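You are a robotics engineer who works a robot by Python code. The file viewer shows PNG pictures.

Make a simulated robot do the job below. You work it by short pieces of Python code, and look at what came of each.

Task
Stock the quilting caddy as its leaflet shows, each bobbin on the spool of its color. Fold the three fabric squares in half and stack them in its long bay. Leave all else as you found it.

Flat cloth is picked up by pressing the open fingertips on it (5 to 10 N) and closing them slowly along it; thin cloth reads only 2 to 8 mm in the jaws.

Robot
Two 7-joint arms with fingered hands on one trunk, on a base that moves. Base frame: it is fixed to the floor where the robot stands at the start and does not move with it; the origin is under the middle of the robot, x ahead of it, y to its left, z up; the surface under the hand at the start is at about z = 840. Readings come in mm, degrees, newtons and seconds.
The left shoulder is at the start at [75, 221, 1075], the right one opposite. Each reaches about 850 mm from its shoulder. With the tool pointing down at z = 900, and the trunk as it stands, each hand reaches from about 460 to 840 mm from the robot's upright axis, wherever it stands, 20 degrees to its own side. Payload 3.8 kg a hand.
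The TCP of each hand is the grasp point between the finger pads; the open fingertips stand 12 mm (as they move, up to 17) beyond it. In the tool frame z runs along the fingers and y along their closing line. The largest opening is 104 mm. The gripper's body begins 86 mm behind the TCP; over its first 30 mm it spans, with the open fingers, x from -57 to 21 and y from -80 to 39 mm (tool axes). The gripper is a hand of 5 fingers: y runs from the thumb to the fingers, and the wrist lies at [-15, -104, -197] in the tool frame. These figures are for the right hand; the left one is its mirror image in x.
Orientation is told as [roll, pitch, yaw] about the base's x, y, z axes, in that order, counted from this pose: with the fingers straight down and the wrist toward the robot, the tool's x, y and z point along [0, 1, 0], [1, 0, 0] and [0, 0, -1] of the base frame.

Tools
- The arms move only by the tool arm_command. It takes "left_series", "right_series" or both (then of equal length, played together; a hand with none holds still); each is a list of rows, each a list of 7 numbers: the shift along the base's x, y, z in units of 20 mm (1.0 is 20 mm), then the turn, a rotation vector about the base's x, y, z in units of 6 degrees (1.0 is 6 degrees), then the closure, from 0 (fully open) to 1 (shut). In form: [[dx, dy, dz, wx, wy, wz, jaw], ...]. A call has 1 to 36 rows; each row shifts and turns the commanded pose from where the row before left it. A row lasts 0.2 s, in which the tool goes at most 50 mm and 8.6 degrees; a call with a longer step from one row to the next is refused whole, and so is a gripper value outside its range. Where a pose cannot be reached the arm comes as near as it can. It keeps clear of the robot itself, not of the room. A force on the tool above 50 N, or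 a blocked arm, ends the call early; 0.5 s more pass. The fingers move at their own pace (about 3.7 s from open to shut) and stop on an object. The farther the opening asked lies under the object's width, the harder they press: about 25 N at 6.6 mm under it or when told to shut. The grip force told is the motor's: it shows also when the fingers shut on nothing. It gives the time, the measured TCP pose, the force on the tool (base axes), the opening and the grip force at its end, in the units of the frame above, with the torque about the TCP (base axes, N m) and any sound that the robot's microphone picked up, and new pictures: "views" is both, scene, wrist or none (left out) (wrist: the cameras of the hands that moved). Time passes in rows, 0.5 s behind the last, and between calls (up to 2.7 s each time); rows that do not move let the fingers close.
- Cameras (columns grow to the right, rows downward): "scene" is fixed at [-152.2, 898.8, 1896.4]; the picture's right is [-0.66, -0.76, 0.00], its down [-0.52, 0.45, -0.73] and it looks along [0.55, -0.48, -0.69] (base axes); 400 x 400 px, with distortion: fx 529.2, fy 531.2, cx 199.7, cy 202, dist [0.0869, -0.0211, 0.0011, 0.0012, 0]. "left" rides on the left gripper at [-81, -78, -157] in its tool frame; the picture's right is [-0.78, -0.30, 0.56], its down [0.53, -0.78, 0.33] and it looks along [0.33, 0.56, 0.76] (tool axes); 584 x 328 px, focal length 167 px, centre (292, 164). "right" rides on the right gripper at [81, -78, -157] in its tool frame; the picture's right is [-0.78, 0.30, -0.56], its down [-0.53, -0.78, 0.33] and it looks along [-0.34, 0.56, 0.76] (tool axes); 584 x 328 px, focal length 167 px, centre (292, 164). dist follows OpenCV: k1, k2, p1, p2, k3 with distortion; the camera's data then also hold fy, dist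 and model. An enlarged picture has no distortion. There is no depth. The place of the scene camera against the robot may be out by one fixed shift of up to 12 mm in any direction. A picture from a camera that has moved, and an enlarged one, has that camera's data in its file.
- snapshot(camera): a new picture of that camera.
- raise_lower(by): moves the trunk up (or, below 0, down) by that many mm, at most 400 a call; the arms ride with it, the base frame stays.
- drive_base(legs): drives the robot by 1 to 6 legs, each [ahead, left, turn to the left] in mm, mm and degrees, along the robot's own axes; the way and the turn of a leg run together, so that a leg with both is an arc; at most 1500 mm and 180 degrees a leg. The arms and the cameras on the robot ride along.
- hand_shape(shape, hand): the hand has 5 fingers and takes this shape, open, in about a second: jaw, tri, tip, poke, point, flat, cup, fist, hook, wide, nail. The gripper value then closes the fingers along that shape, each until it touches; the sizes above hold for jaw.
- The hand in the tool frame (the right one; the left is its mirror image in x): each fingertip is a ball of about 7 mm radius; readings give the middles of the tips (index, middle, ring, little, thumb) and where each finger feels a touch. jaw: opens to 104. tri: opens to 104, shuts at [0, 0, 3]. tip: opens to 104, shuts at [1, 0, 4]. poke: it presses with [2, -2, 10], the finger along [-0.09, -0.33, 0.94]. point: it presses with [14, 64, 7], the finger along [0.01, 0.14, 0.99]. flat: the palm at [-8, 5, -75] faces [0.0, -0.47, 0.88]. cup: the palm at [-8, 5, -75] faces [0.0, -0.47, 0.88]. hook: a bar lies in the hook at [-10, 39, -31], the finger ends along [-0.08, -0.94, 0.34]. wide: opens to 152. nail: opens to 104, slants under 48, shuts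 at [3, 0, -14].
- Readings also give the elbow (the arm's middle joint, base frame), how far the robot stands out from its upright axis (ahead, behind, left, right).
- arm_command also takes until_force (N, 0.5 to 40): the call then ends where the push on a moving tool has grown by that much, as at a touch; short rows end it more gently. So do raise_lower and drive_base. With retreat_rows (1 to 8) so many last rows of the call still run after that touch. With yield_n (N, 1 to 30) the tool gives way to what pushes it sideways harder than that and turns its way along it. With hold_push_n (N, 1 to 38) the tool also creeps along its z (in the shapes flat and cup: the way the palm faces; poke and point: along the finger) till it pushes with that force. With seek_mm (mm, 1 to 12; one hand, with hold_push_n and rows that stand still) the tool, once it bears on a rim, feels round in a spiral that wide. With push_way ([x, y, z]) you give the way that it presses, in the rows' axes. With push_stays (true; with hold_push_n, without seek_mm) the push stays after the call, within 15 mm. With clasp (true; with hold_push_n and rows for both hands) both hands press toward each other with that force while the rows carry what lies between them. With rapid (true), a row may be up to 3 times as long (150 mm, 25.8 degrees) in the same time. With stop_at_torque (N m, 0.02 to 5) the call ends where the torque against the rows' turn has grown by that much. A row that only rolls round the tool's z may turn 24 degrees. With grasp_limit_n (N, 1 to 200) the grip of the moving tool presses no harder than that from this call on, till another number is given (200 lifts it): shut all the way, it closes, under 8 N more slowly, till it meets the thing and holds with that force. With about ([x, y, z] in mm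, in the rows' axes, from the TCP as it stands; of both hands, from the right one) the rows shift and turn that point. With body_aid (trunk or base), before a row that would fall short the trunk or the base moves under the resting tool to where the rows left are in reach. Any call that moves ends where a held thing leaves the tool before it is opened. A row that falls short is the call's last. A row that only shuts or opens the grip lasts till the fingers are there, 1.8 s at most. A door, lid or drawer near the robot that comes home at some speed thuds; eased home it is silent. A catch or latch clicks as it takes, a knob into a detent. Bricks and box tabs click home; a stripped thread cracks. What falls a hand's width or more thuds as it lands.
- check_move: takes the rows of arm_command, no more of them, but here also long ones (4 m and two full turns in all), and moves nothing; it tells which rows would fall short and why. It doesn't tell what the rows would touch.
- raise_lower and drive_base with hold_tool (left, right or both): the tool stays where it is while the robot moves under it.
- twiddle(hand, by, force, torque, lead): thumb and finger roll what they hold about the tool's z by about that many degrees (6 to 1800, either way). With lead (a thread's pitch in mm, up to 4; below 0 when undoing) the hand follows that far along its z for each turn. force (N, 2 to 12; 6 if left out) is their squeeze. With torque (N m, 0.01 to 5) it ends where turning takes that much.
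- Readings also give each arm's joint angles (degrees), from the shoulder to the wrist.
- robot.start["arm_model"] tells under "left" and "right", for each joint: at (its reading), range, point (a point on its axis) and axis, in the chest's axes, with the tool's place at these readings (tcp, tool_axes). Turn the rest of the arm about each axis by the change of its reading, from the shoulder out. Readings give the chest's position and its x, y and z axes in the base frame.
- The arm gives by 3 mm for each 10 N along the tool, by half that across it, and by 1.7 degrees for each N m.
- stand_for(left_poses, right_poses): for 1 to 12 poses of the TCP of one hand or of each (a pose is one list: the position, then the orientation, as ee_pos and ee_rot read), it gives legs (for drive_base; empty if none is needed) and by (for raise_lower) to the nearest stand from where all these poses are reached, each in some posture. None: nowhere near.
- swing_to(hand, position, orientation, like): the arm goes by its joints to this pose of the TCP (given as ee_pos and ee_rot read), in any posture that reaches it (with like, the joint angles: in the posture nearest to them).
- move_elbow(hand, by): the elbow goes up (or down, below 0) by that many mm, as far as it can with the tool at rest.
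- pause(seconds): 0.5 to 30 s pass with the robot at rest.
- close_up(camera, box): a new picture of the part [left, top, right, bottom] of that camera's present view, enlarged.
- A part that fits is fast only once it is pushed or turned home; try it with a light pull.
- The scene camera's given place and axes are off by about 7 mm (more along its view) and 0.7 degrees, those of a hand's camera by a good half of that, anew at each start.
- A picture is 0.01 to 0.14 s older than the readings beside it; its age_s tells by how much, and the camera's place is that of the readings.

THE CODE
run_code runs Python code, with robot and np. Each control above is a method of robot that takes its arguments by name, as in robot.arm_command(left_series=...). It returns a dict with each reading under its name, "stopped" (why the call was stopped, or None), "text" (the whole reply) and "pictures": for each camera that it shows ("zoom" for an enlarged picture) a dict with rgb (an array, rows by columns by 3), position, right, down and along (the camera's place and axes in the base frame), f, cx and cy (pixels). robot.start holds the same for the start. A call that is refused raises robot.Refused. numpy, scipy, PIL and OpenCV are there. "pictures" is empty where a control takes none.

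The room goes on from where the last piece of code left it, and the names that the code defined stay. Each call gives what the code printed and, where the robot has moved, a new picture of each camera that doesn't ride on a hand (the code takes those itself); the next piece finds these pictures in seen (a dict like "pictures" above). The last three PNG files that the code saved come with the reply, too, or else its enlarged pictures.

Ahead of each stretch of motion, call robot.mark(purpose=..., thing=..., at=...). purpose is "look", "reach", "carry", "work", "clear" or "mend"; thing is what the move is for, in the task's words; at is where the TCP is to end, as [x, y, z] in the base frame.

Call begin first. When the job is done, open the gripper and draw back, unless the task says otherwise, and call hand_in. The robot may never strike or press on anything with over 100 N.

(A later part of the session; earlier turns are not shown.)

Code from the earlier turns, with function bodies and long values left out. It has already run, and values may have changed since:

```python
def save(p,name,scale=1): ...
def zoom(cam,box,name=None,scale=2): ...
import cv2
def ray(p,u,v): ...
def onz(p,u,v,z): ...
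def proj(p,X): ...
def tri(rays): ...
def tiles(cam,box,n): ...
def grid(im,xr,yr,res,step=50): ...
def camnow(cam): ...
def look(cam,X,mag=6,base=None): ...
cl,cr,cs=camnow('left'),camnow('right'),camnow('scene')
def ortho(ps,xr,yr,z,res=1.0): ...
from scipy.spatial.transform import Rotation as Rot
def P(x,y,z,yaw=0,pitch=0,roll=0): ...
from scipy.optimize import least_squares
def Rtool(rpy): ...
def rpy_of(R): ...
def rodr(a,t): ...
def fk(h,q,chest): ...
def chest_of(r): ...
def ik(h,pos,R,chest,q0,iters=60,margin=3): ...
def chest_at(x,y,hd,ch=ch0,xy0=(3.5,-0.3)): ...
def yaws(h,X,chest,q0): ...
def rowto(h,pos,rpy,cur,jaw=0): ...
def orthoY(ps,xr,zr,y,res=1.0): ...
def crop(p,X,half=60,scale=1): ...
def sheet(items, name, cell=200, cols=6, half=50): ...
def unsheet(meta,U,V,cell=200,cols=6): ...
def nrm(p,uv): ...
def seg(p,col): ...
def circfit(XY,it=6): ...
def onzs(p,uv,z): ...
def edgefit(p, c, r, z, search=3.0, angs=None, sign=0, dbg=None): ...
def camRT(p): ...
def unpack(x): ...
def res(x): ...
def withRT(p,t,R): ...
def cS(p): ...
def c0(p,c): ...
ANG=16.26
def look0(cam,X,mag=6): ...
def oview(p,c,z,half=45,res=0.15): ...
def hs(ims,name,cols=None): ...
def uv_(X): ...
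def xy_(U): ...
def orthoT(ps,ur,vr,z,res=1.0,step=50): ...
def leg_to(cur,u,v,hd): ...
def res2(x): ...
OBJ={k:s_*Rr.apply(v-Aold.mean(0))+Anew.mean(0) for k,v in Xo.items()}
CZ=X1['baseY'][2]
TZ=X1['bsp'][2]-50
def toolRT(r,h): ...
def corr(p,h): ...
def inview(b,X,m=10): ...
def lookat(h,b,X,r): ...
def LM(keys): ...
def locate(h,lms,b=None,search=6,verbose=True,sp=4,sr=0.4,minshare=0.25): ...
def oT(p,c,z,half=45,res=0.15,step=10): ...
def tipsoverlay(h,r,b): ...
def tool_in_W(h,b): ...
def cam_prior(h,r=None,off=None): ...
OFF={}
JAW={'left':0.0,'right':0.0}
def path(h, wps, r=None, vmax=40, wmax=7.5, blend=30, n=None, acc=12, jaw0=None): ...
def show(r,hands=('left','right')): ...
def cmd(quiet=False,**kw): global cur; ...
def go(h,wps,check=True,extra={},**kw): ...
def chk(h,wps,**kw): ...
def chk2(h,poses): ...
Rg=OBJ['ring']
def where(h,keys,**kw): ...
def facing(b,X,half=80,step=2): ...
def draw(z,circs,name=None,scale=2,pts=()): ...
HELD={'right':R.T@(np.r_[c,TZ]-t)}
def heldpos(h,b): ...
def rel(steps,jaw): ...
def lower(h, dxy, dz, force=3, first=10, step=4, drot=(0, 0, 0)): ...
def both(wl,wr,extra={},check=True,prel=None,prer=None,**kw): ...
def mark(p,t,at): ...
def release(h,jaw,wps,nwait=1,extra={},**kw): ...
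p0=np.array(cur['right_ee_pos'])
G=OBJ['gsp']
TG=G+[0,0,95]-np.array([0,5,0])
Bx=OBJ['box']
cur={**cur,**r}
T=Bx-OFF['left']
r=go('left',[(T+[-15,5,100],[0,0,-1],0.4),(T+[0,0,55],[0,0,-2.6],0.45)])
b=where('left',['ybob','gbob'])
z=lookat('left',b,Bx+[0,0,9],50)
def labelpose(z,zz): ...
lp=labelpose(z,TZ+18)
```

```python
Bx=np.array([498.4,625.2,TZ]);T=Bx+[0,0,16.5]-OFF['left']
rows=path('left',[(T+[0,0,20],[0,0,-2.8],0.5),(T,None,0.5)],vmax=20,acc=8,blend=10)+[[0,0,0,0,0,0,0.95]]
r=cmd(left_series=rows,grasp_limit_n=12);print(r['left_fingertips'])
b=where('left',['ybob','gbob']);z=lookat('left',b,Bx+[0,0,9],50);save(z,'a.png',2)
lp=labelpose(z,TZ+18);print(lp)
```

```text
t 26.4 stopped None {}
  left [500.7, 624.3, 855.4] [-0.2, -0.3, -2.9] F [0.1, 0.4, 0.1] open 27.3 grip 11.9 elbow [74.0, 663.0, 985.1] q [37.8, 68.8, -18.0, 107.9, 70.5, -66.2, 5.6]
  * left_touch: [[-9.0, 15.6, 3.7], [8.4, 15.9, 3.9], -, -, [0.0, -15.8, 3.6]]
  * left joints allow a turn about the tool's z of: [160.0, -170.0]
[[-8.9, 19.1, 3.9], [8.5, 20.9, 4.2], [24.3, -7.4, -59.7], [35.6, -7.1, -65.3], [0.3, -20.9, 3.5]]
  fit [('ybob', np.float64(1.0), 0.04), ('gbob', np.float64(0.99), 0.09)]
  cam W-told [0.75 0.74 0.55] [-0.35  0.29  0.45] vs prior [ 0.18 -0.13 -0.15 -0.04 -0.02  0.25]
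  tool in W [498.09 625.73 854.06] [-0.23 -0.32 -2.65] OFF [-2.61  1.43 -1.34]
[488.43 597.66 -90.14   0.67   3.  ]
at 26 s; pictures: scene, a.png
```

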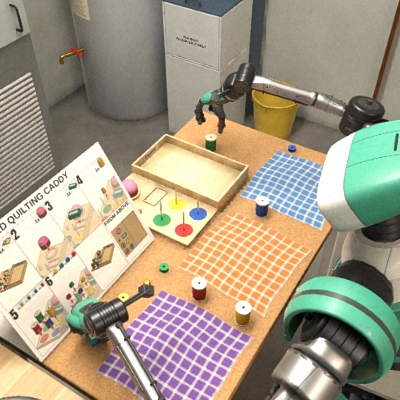

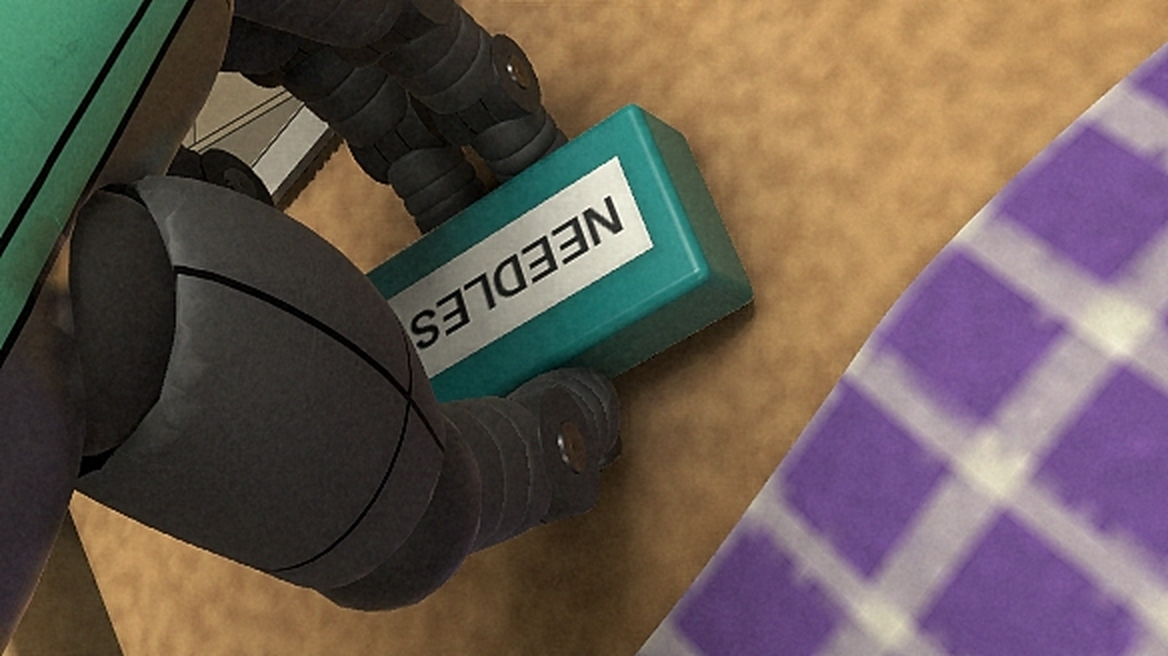

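```python
def labelpose2(z,zz,guess):
    img=np.asarray(z['rgb']).astype(np.uint8);hsv=cv2.cvtColor(img,cv2.COLOR_RGB2HSV).astype(int)
    teal=((hsv[...,0]>75)&(hsv[...,0]<100)&(hsv[...,1]>100))
    white=((hsv[...,1]<60)&(hsv[...,2]>120)).astype(np.uint8)
    edge=teal&(cv2.dilate(white,np.ones((5,5)))>0)&(cv2.dilate((~teal).astype(np.uint8),np.array([[0,1,0],[1,1,1],[0,1,0]],np.uint8))>0)
    v,u=np.nonzero(edge);Q=onzs(z,np.c_[u,v]+0.5,zz)[:,:2]
    def f(x,Q):
        c_,s_=np.cos(np.radians(x[2])),np.sin(np.radians(x[2]));d=Q-x[:2]
        return np.maximum(np.abs(d[:,0]*c_+d[:,1]*s_)-16.45/2,np.abs(-d[:,0]*s_+d[:,1]*c_)-48.45/2)
    Q=Q[np.abs(f(np.array(guess),Q))<4]
    s=least_squares(f,guess,args=(Q,),loss='cauchy',f_scale=0.3);return s.x,np.median(np.abs(s.fun)),len(Q)
lp,e,n=labelpose2(z,TZ+18.8,[Bx[0],Bx[1],-2.6]);print(lp,e,n)
t,R=tool_in_W('left',b);HELD['left']=R.T@(np.r_[lp[:2],TZ]-t);dyaw=lp[2]-rpy_of(R)[2];print(HELD,dyaw)
Fr=OBJ['frame'];mark('carry','needle box',Fr+[0,0,16.5])
p0=np.array(cur['left_ee_pos']);yaw=ANG-dyaw-0.2
T=Fr+[0,0,22]-Rtool([0,0,yaw])@HELD['left']-OFF['left']
r=go('left',[(p0+[-3,-5,85],None),(xy_([690,130,968]),[0,0,12]),(xy_([735,45,968]),[0,0,yaw]),(T+[0,0,66],None),(T,None)],blend=25)
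b=where('left',['pinY','pinB','pinG','pinR','gbob']);Hc=heldpos('left',b)
z=lookat('left',b,Hc,60);lp,e,n=labelpose2(z,Hc[2]+18.8,[Hc[0],Hc[1],ANG]);print(Hc,lp,e,n,Fr)
save(b,'b.png',2)
def rect(c,du,dv,z,n=12):
    U=uv_(c);P_=[]
    for s in np.linspace(-1,1,n):
        for a,bb in((s,1),(s,-1),(1,s),(-1,s)):P_.append(xy_([U[0]+a*du/2,U[1]+bb*dv/2,z]))
    return P_
draw(z,[],'a.png',pts=[(X,(255,0,0)) for X in rect(Fr,42,71,CZ+4,2)]+[(X,(0,255,0)) for X in rect(np.r_[lp[:2],0],30,60,Hc[2],2)]);
```

```text
[500.96 625.56  -2.38] 0.07189449516170932 246
{'right': array([ 0.22,  1.58, 19.69]), 'left': array([ 0.04,  2.79, 16.39])} 0.2696902825730372
t 30.9 stopped None {}
  left [762.2, 255.4, 894.0] [-0.1, 0.4, 15.8] F [0.4, 0.3, -0.3] open 24.9 grip 12.3 elbow [369.0, 399.0, 1073.0] q [101.7, -7.0, -82.9, 42.5, 55.1, -70.5, 53.4]
  * left_touch: [[-7.9, 14.8, 4.9], [9.6, 14.3, 4.5], -, -, [0.4, -16.6, 3.5]]
  * left joints allow a turn about the tool's z of: [50.0, -20.0]
  fit [('pinY', np.float64(0.98), 0.09), ('pinG', np.float64(0.99), 0.07)]
  cam W-told [3.82 2.13 0.49] [-0.56  0.16  0.62] vs prior [ 3.45  0.22 -0.21 -0.18 -0.02  0.44]
  tool in W [762.34 256.91 892.15] [-0.28  0.43 16.24] OFF [ 0.14  1.51 -1.85]
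[764.91 257.61 875.74] [763.52 257.13  16.74] 0.08469400292216633 195 [762.91 258.24 853.64]
at 31 s; pictures: scene, b.png, a.png
```

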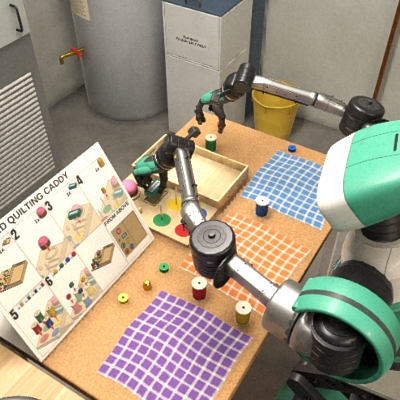

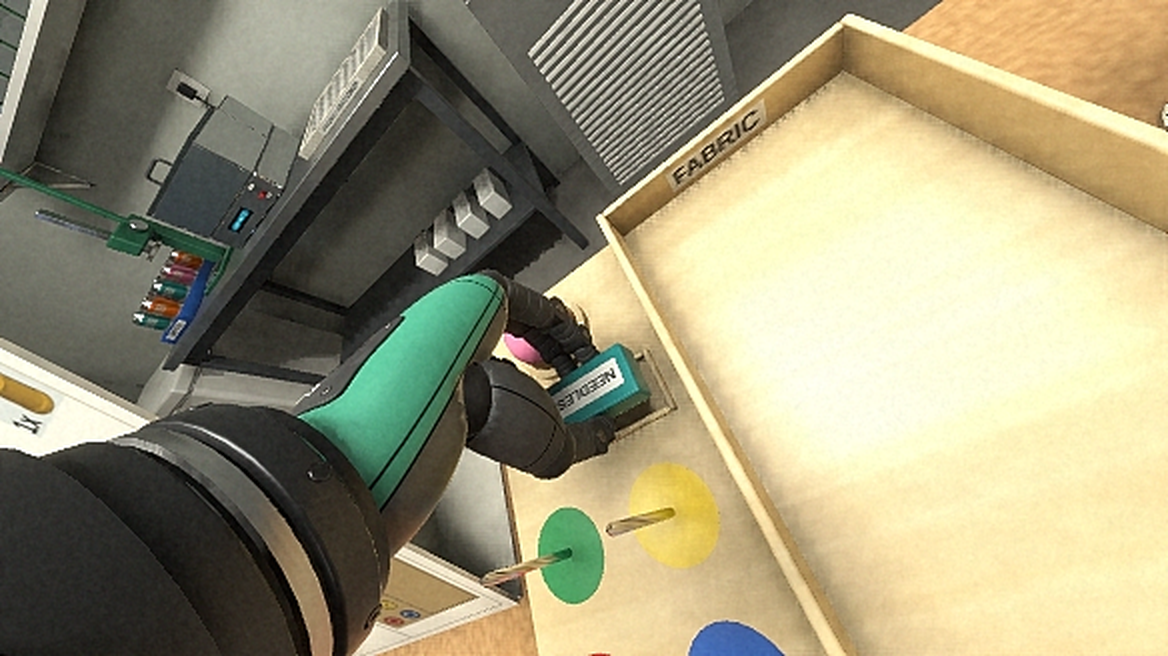

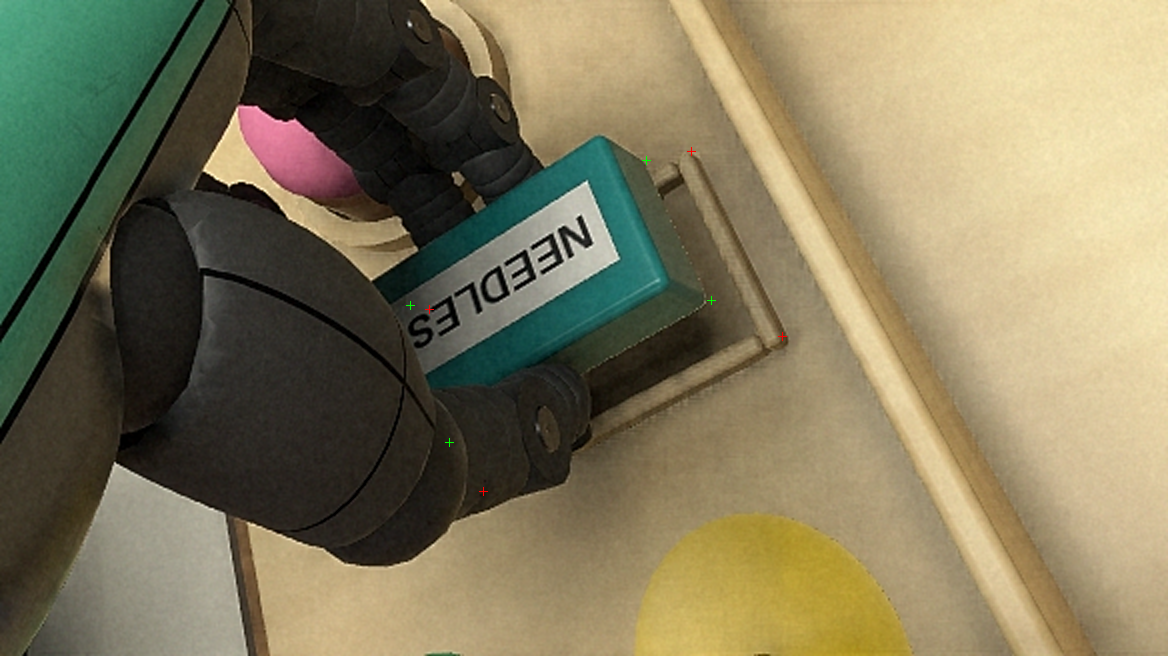

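```python
r=lower('left',(-0.7,1.0),24.5,force=3,first=8,step=3,drot=(0,0,-0.5))
b=where('left',['pinY','pinG']);Hc=heldpos('left',b);print(Hc,CZ)
z=lookat('left',b,Hc,60);print(labelpose2(z,CZ+18.8,[Hc[0],Hc[1],ANG]));draw(z,[],'a.png');
```

```text
t 32.8 stopped stopped in row 7 (left hand): the force on the tool changed by as much as was asked; the commanded pose now lies on the row's line, as far along as the tool got {}
  left [761.8, 256.5, 877.7] [-0.1, 0.3, 15.3] F [0.1, -0.2, 1.3] open 24.9 grip 12.2 elbow [368.8, 401.0, 1064.1] q [100.0, -6.5, -83.2, 43.2, 53.9, -69.3, 53.7]
  * left_touch: [[-8.3, 14.2, 3.6], [9.8, 15.4, 4.7], -, -, [0.7, -17.1, 3.2]]
  * left joints allow a turn about the tool's z of: [50.0, -20.0]
  * stopped in row 7 (left hand): the force on the tool changed by as much as was asked; the commanded pose now lies on the row's line, as far along as the tool got
  fit [('pinY', np.float64(0.98), 0.09), ('pinG', np.float64(0.98), 0.08)]
  cam W-told [3.97 1.91 0.29] [-0.53  0.2   0.63] vs prior [ 0.97 -0.14  0.43 -0.15  0.05  0.47]
  tool in W [761.95 257.86 875.97] [-0.23  0.39 15.77] OFF [ 0.15  1.36 -1.73]
[764.53 258.55 859.56] 853.6406094514007
(array([764.97, 261.17,  14.88]), np.float64(0.22766177928165554), 190)
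at 33 s; pictures: scene, a.png
```

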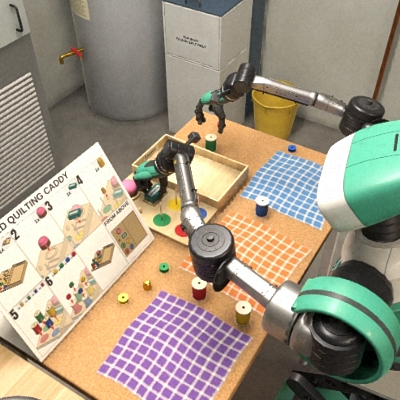

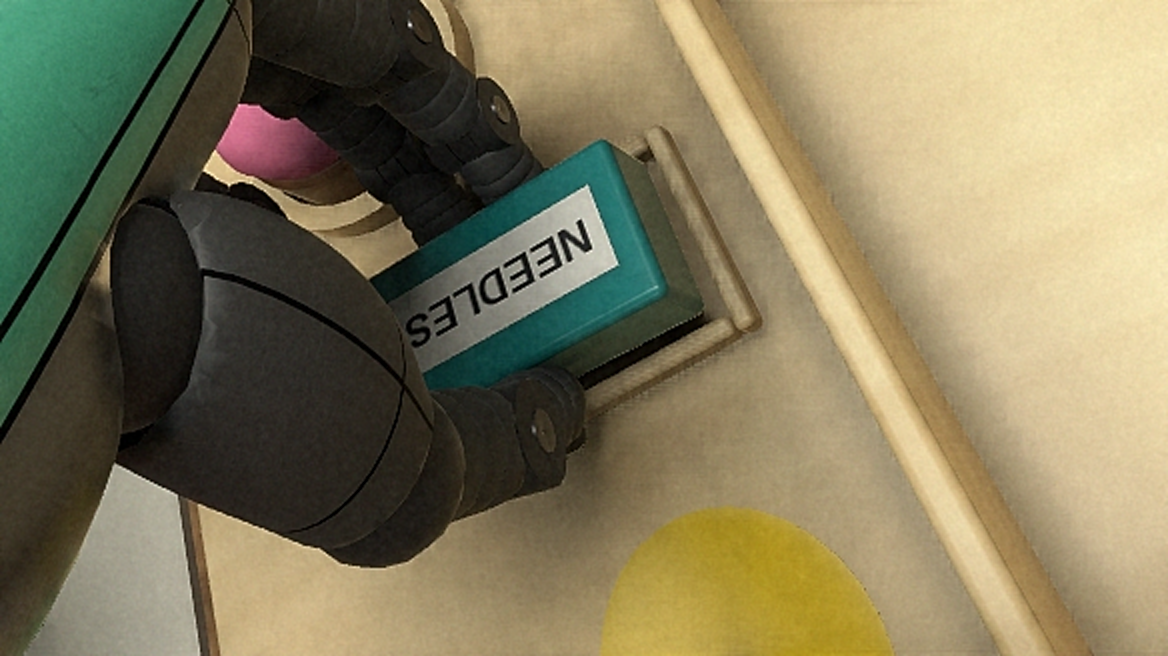

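```python
zs=cS(look('scene',Fr+[0,0,10],6,cS(cs)))
draw(zs,[],'a.png',scale=3,pts=[(X,(255,0,0)) for X in rect(Fr,42,71,CZ+4,2)])
z=lookat('left',b,xy_([805,15,CZ+8]),25);draw(z,[],'b.png')
print(labelpose2(z,Hc[2]+18.8,[Hc[0],Hc[1],ANG]),cur['left_moment'])
zr=lookat('right',cam_prior('right'),Fr,60);save(zr,'c.png',2)
```

```text
(array([762.93, 258.5 ,  14.54]), np.float64(0.1392177644402306), 378) [-0.03, 0.04, -0.02]
at 33 s; pictures: a.png, b.png, c.png
```

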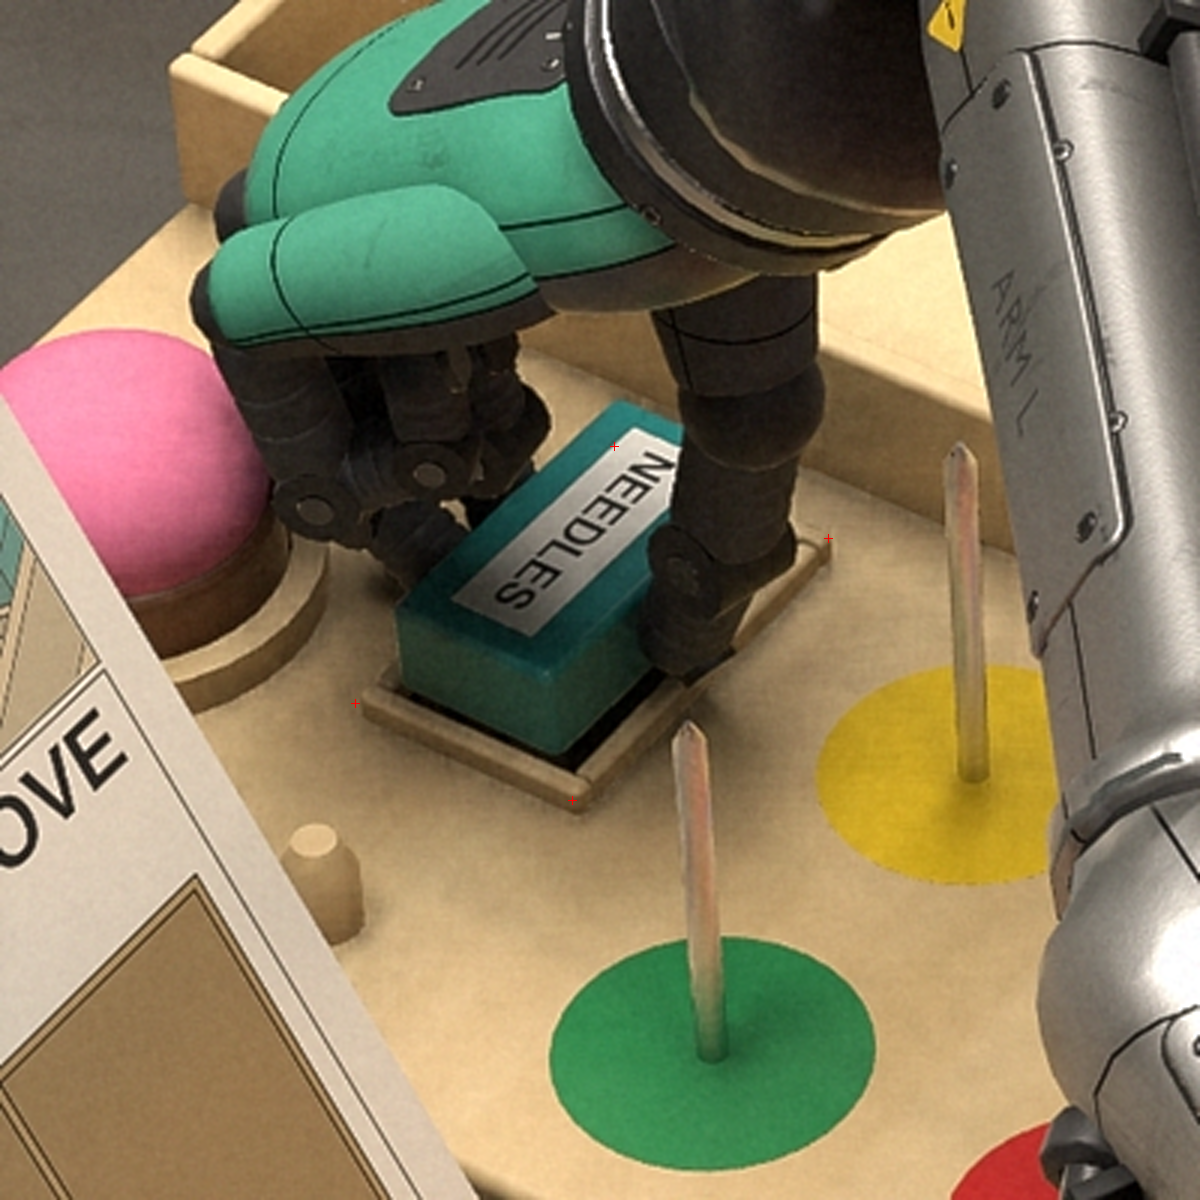

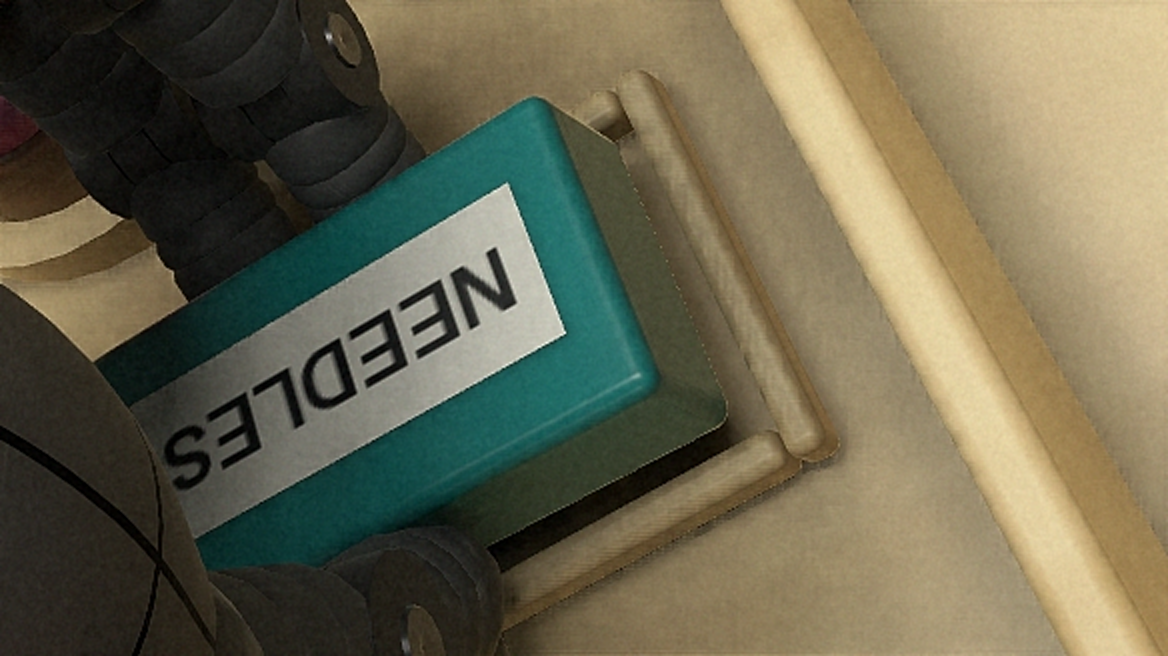

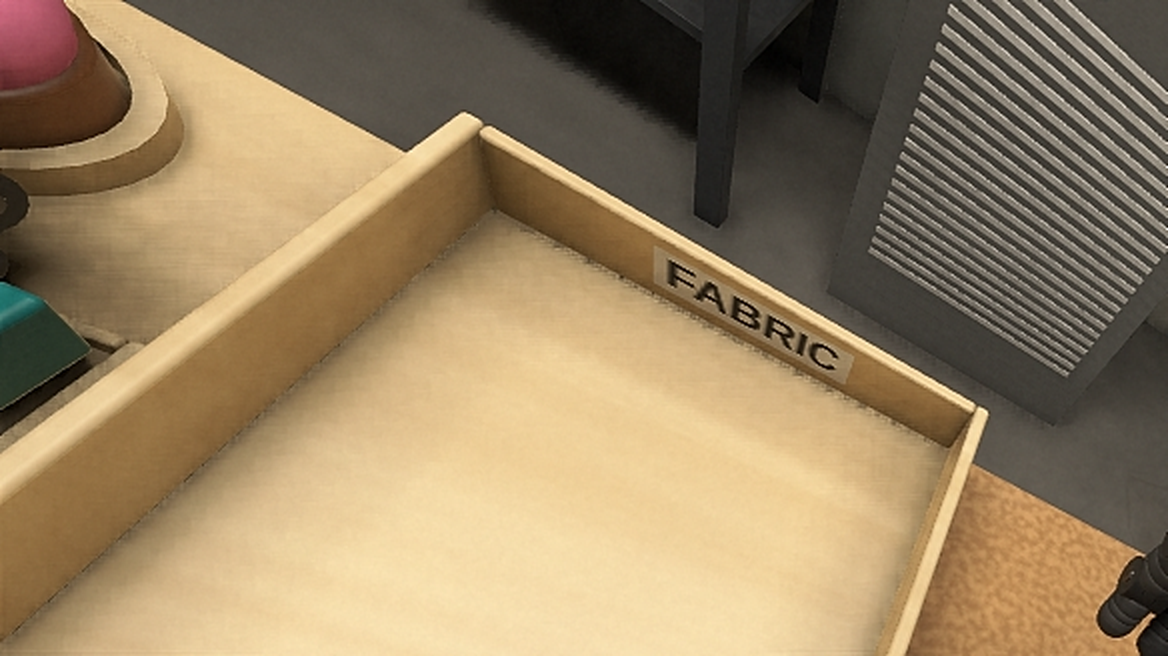

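```python
# scene picture's own shift from the pins and peg
ref=[(OBJ['pinY']+[0,0,70],(959,442)),(OBJ['pinG']+[0,0,70],(688,721)),(OBJ['peg']+[0,0,16],(313,841)),(OBJ['pinG'],(712,1052)),(OBJ['pinY'],(973,774))]
d=np.array([np.array(q)/3-proj(zs,X) for X,q in ref]);print(d);ds=d.mean(0)
lab=lambda a,bb:np.array([a*8.25,bb*24.25,18.3]);bot=lambda a,bb:np.array([a*14.7,bb*29.7,0.3])
ob=[(z,lab(1,-1),(510/2,183/2),1),(z,lab(-1,-1),(566/2,333/2),1),(z,bot(-1,-1),(728/2,423/2),3),(z,bot(1,-1),(618/2,143/2),3)]
ob+=[(zs,X,np.array(q)/3-ds,s) for X,q,s in((lab(1,1),(452,600),0.5),(lab(-1,1),(530,637),0.5),(lab(1,-1),(630,428),0.5),(bot(-1,1),(560,758),1.5),(bot(1,1),(399,687),1.5))]
def f(x):
    R=Rot.from_euler('z',ANG,degrees=True)*Rot.from_euler('xyz',x[3:],degrees=True)
    return np.concatenate([(proj(p,xy_(x[:3])+R.apply(X))-np.array(q))/s for p,X,q,s in ob])
s=least_squares(f,[804.7,34.3,858,0,0,0]);print(s.x,s.fun)
for a,bb in((1,1),(1,-1),(-1,1),(-1,-1)):print(a,bb,s.x[:3]+Rot.from_euler('xyz',s.x[3:],degrees=True).apply([a*15,bb*30,0]))
hs([oT(z,xy_([805,15,0]),CZ+4,25,0.1),oT(z,xy_([805,15,0]),CZ,25,0.1)],'a.png')
```

```text
[[-0.08 -0.71]
 [ 0.03 -0.58]
 [ 0.33 -0.75]
 [-0.25 -0.23]
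 [-0.51  0.19]]
[804.24  35.14 858.99   0.3    2.29  -0.93] [-0.77 -0.43  1.16  0.88  0.3  -1.64 -0.03  2.05 -2.75  0.37  1.48 -0.39
  0.24 -0.69 -1.03 -0.49  1.56  0.98]
1 1 [819.72  64.89 858.54]
1 -1 [818.74   4.9  858.23]
-1 1 [789.75  65.38 859.74]
-1 -1 [788.77   5.38 859.43]
at 33 s; pictures: a.png
```

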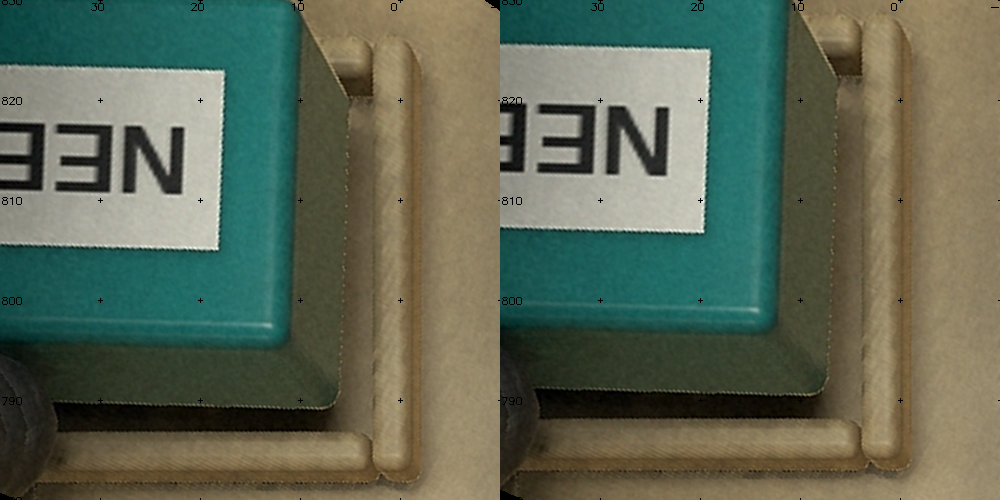

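```python
d=xy_([-0.2,-1.4])
r=cmd(left_series=rel([(d[0],d[1],0.3,0,0,1.2),(0,0,-1),(0,0,-2),(0,0,-2),(0,0,-2),(0,0,-1.5)],JAW['left']),until_force=3)
b=where('left',['pinY','pinG']);Hc=heldpos('left',b);print(Hc,CZ)
z=lookat('left',b,xy_([805,15,CZ+8]),25);draw(z,[],'b.png')
zs=cS(look('scene',Fr+[0,0,10],6,cS(cs)));save(zs,'a.png',2)
```

```text
t 34.2 stopped stopped in row 4 (left hand): the force on the tool changed by as much as was asked; the commanded pose now lies on the row's line, as far along as the tool got {}
  left [762.4, 255.5, 877.6] [0.0, 0.3, 16.4] F [-0.4, 0.1, 1.5] open 24.9 grip 11.5 elbow [369.0, 396.8, 1064.0] q [100.0, -7.3, -83.2, 42.2, 53.6, -69.6, 54.5]
  * left_touch: [[-8.1, 14.0, 4.3], [9.5, 14.9, 5.4], -, -, [0.6, -17.0, 3.4]]
  * left joints allow a turn about the tool's z of: [60.0, -20.0]
  * stopped in row 4 (left hand): the force on the tool changed by as much as was asked; the commanded pose now lies on the row's line, as far along as the tool got
  fit [('pinY', np.float64(0.98), 0.09), ('pinG', np.float64(0.98), 0.09)]
  cam W-told [4.08 2.05 0.33] [-0.55  0.22  0.61] vs prior [ 0.8   0.57  0.29 -0.23  0.03  0.38]
  tool in W [762.61 257.1  875.73] [-0.21  0.4  16.78] OFF [ 0.21  1.6  -1.87]
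[765.18 257.84 859.33] 853.6406094514007
at 34 s; pictures: scene, b.png, a.png
```

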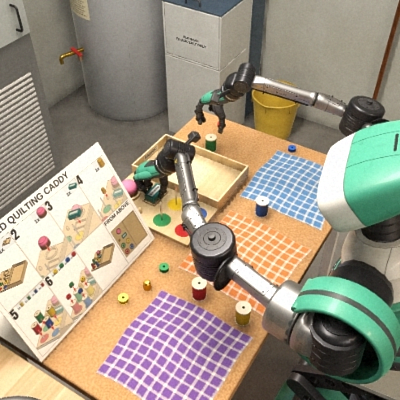

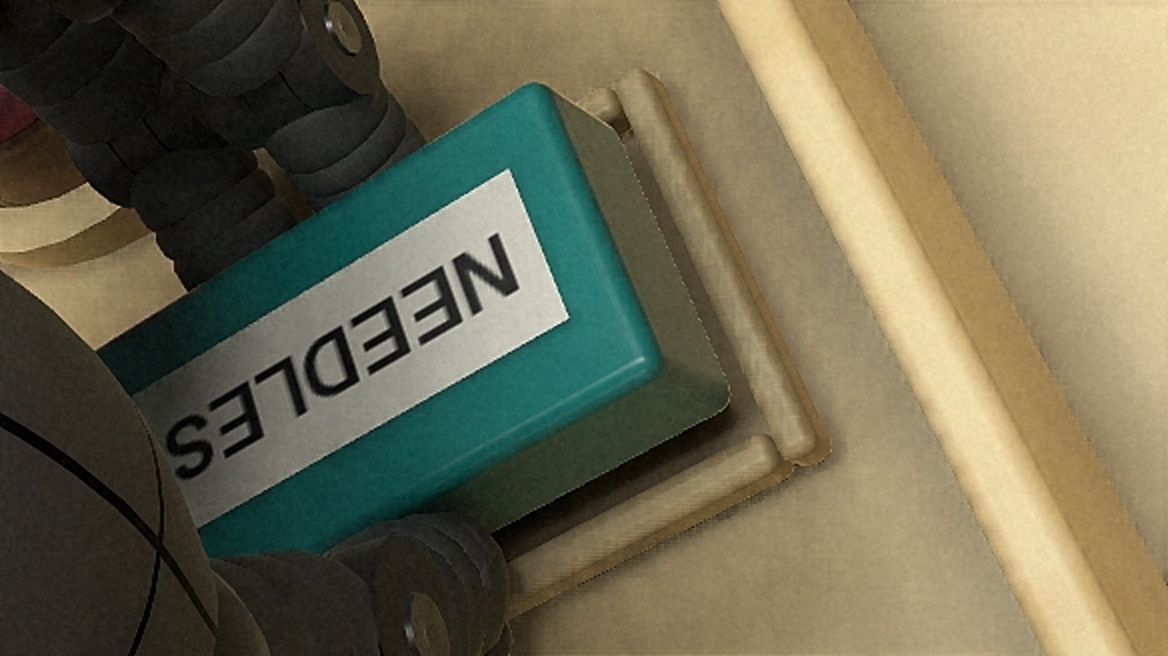

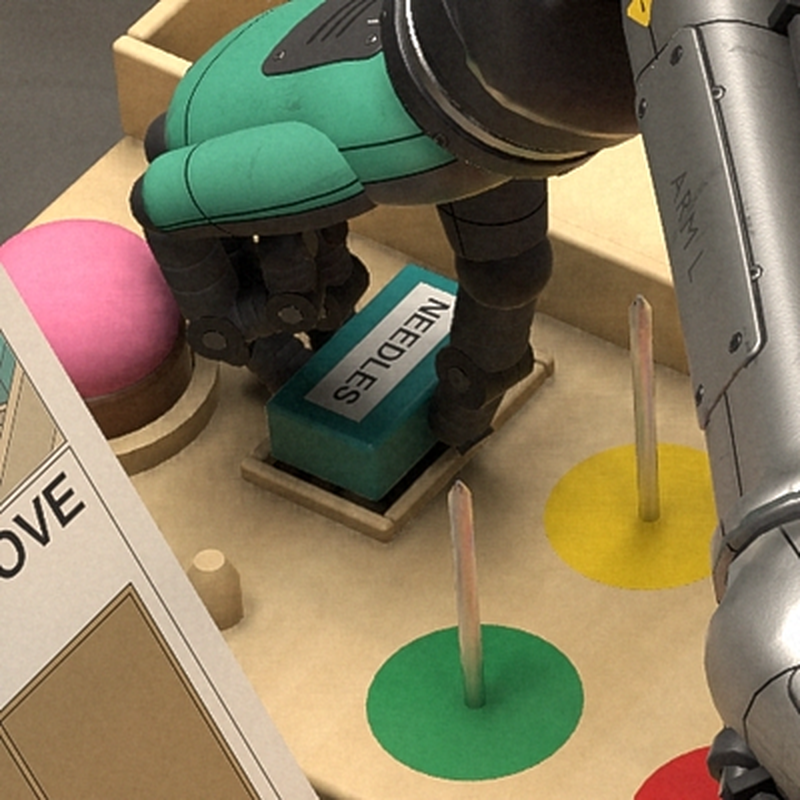

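```python
print(cur['left_moment'],cur['left_ft_force'])
zs2=dict(zs);zs2['cx']=zs['cx']+ds[0];zs2['cy']=zs['cy']+ds[1]
hs([oT(z,xy_([805,15,0]),CZ+4.5,25,0.08),oT(zs2,xy_([805,55,0]),CZ+4.5,25,0.08)],'a.png')
zr=lookat('right',where('right',['gsp','rbob','bbob']),xy_([815,5,CZ]),20);save(zr,'b.png',2)
```

```text
[0.01, 0.01, 0.0] [-0.4, 0.1, 1.5]
  fit [('gsp', np.float64(1.0), 0.07), ('rbob', np.float64(0.51), 0.17)]
  cam W-told [-1.92  2.53  0.4 ] [0.39 0.21 0.54] vs prior [ 2.92 -0.85  0.46  0.27  0.05 -0.03]
  tool in W [828.53 -18.33 933.95] [0.28 0.22 5.27] OFF [0.23 6.07 0.55]
at 34 s; pictures: a.png, b.png
```

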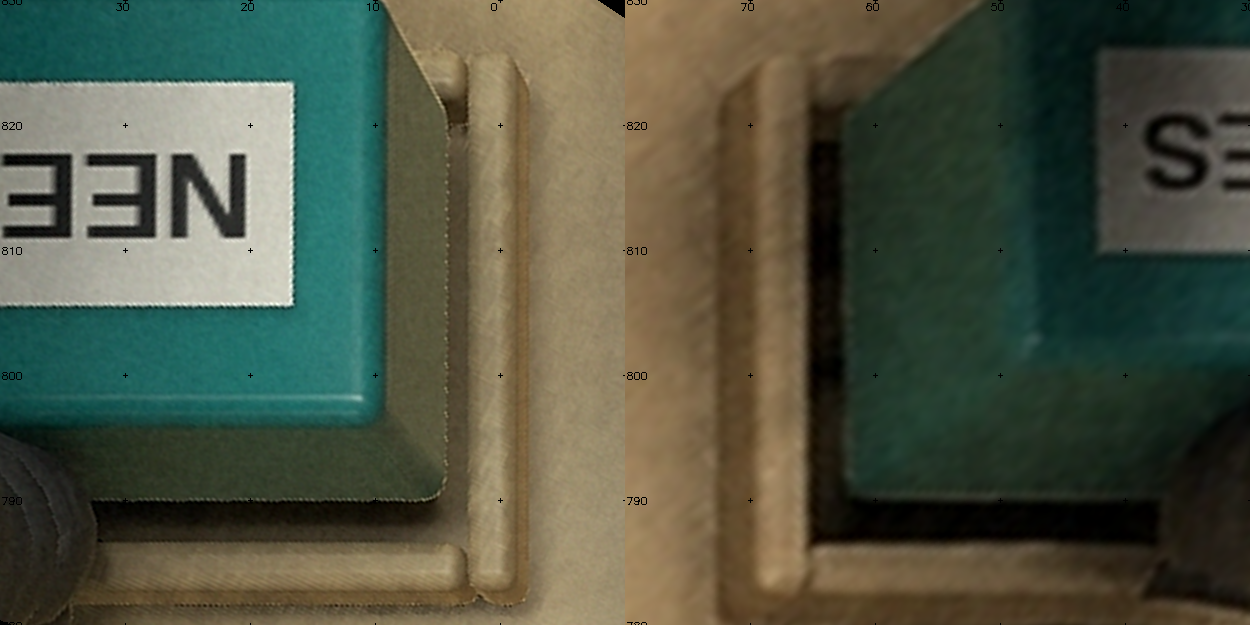

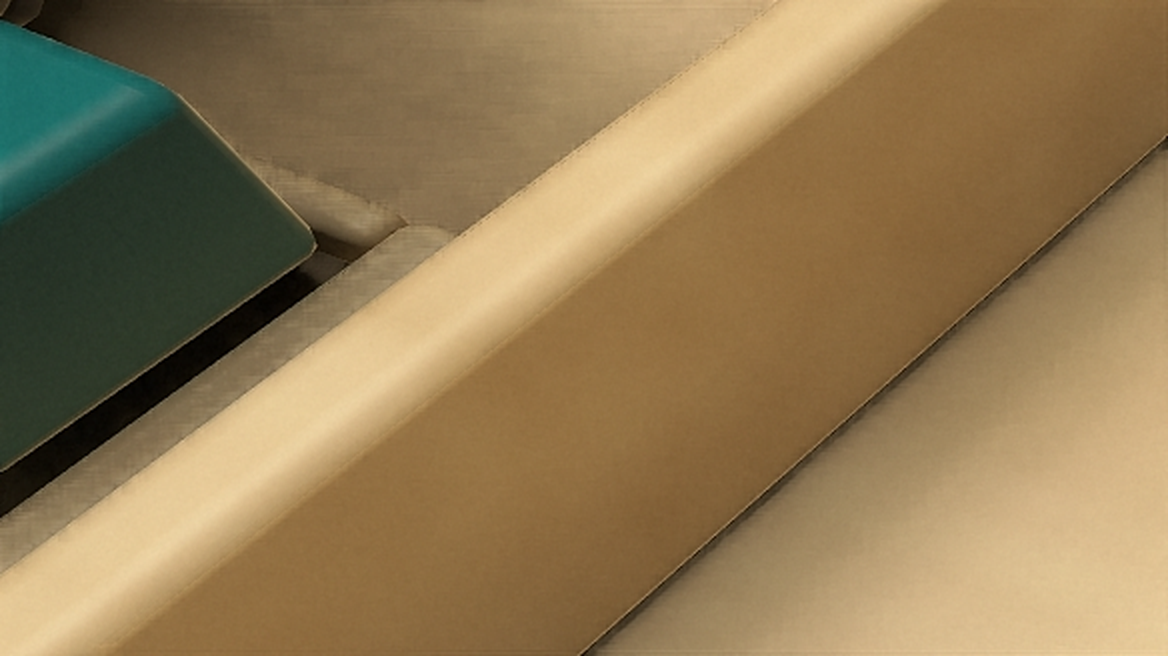

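```python
d=xy_([-2.1,0.4])
r=cmd(left_series=rel([(d[0],d[1],0.4),(0,0,0),(0,0,-2),(0,0,-2),(0,0,-2),(0,0,-2)],JAW['left']),until_force=3)
b=where('left',['pinY','pinG']);Hc=heldpos('left',b);print(Hc,CZ)
zs=cS(look('scene',Fr+[0,0,10],6,cS(cs)));save(zs,'a.png',2)
```

```text
t 35.6 stopped stopped in row 4 (left hand): the force on the tool changed by as much as was asked; the commanded pose now lies on the row's line, as far along as the tool got {}
  left [760.3, 254.8, 877.9] [-0.1, 0.3, 16.3] F [0.2, 0.4, 1.5] open 24.9 grip 12.3 elbow [369.1, 401.2, 1063.8] q [100.0, -6.6, -83.1, 43.7, 53.3, -70.0, 55.2]
  * left_touch: [[-9.2, 15.8, 6.3], [9.0, 15.3, 4.9], -, -, [0.2, -17.5, 3.1]]
  * left joints allow a turn about the tool's z of: [60.0, -20.0]
  * stopped in row 4 (left hand): the force on the tool changed by as much as was asked; the commanded pose now lies on the row's line, as far along as the tool got
  fit [('pinY', np.float64(0.97), 0.09), ('pinG', np.float64(0.97), 0.07)]
  cam W-told [3.96 1.89 0.38] [-0.53  0.22  0.61] vs prior [ 0.67 -0.08  0.44 -0.19  0.03  0.47]
  tool in W [760.3  256.18 876.12] [-0.27  0.38 16.77] OFF [-0.    1.38 -1.78]
[762.88 256.91 859.72] 853.6406094514007
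at 36 s; pictures: scene, a.png
```

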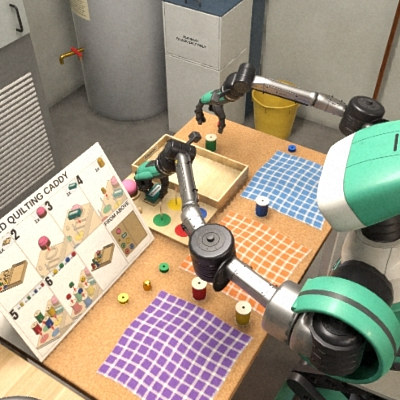

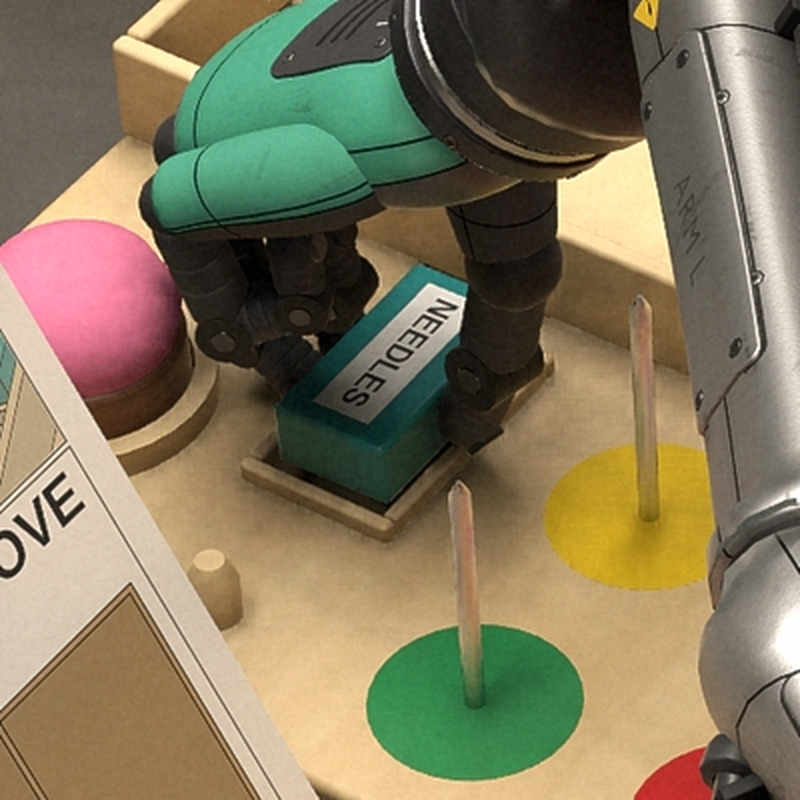

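```python
print(cur['left_moment'],cur['left_ft_force'],cur['left_fingertips'])
z=lookat('left',b,xy_([805,15,CZ+8]),25)
zs2=dict(zs);zs2['cx']=zs['cx']+ds[0];zs2['cy']=zs['cy']+ds[1]
hs([oT(z,xy_([805,15,0]),CZ+4.5,25,0.08),oT(zs2,xy_([805,55,0]),CZ+4.5,25,0.08)],'a.png')
bR=cam_prior('right');zr=lookat('right',bR,xy_([815,5,CZ]),20);save(zr,'b.png',2)
z3=lookat('left',b,xy_([805,34,CZ+30]),70);im=np.asarray(z3['rgb'])/255.;z3['rgb']=255*im**0.55;save(z3,'c.png',2)
```

```text
[-0.03, -0.01, -0.02] [0.2, 0.4, 1.5] [[-7.9, 19.3, 4.8], [9.2, 19.4, 3.7], [24.5, -4.2, -66.0], [36.9, -5.0, -70.8], [-0.9, -22.3, 1.8]]
at 36 s; pictures: a.png, b.png, c.png
```

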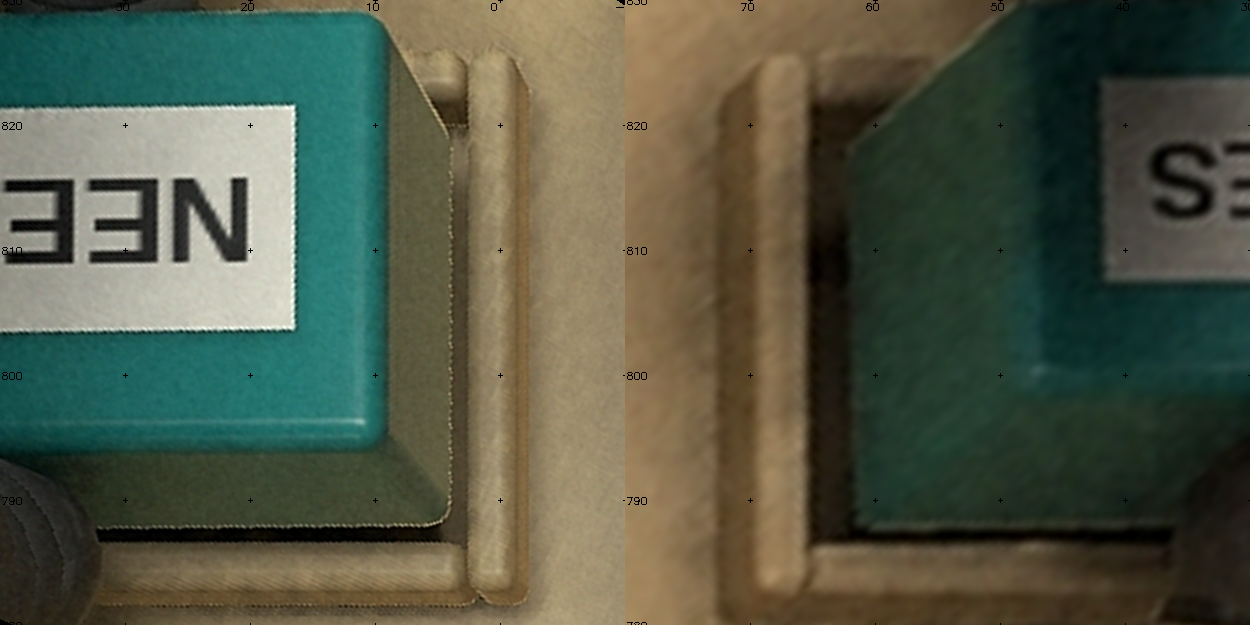

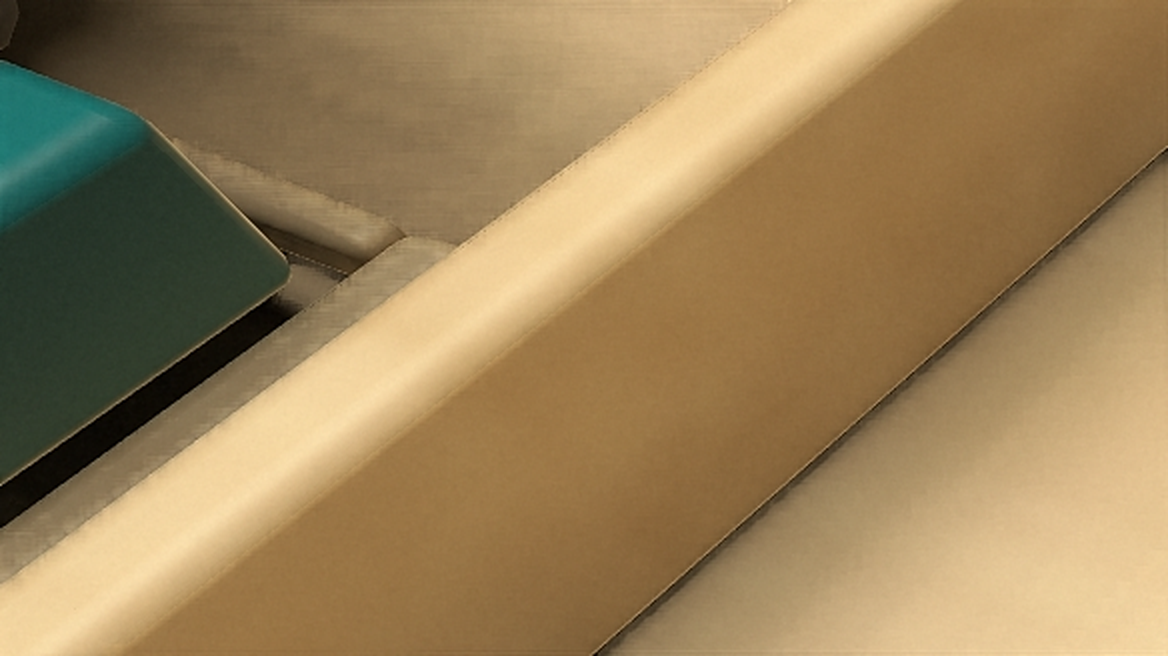

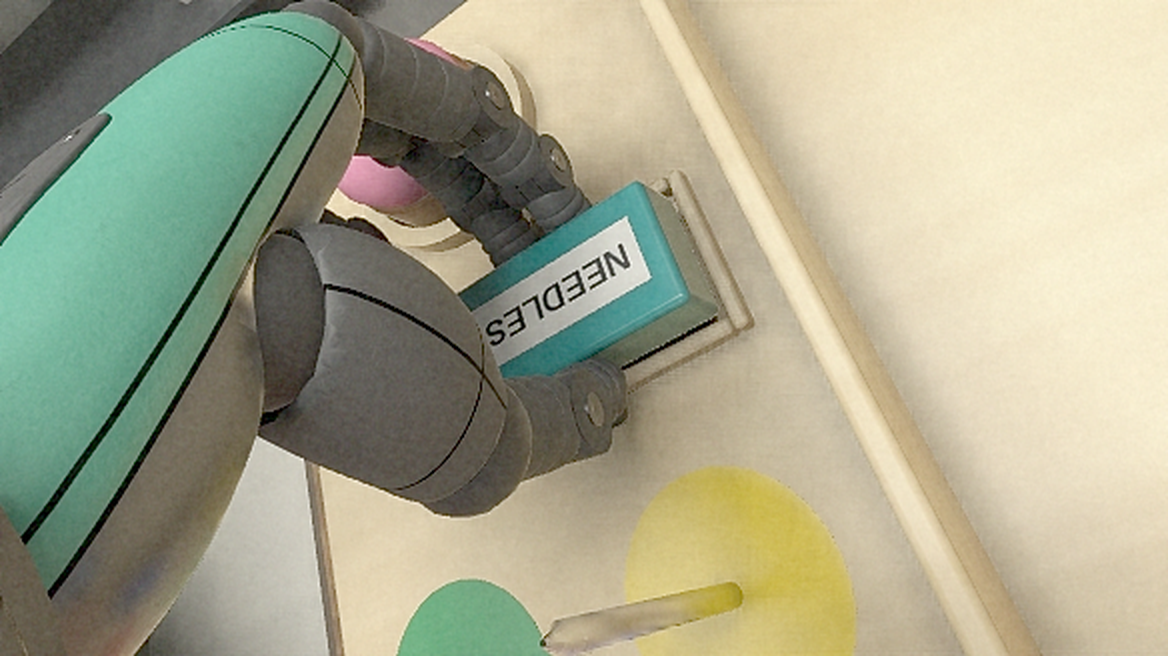

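```python
d=xy_([0.7,0.9])
rows=rel([(d[0],d[1],0.3),(0,0,0)],JAW['left'])+[[0,0,0,0,0,0,0.58]]
r=cmd(left_series=rows)
zs=cS(look('scene',Fr+[0,0,10],6,cS(cs)));save(zs,'a.png',2)
b=where('left',['pinY','pinG']);z=lookat('left',b,xy_([805,15,CZ+8]),25);save(z,'b.png',2)
print(r['left_fingertips'],labelpose2(z,CZ+18.3,[Fr[0],Fr[1],ANG]),Fr)
```

```text
t 37.6 stopped None {}
  left [760.5, 256.1, 878.6] [-0.1, 0.4, 16.3] F [0.0, 0.1, 0.4] open 42.6 grip 0.0 elbow [369.1, 401.2, 1063.8] q [100.0, -6.5, -83.0, 43.7, 53.4, -70.1, 55.0]
  * left_mean force: [0.09, 0.26, 0.24]
  * right_mean force: [-0.05, 0.03, 0.03]
  * left joints allow a turn about the tool's z of: [60.0, -20.0]
  fit [('pinY', np.float64(0.98), 0.08), ('pinG', np.float64(0.98), 0.08)]
  cam W-told [3.97 2.   0.4 ] [-0.53  0.2   0.6 ] vs prior [ 0.73 -0.04  0.14 -0.14 -0.02  0.45]
  tool in W [760.51 257.43 876.73] [-0.24  0.42 16.75] OFF [ 0.01  1.33 -1.87]
[[-8.5, 28.9, 3.8], [9.2, 28.7, 3.9], [24.8, -6.7, -57.8], [36.8, -8.2, -62.9], [-0.2, -29.2, 3.3]] (array([762.3 , 258.32,  15.89]), np.float64(0.0450421093452702), 392) [762.91 258.24 853.64]
at 38 s; pictures: scene, a.png, b.png
```

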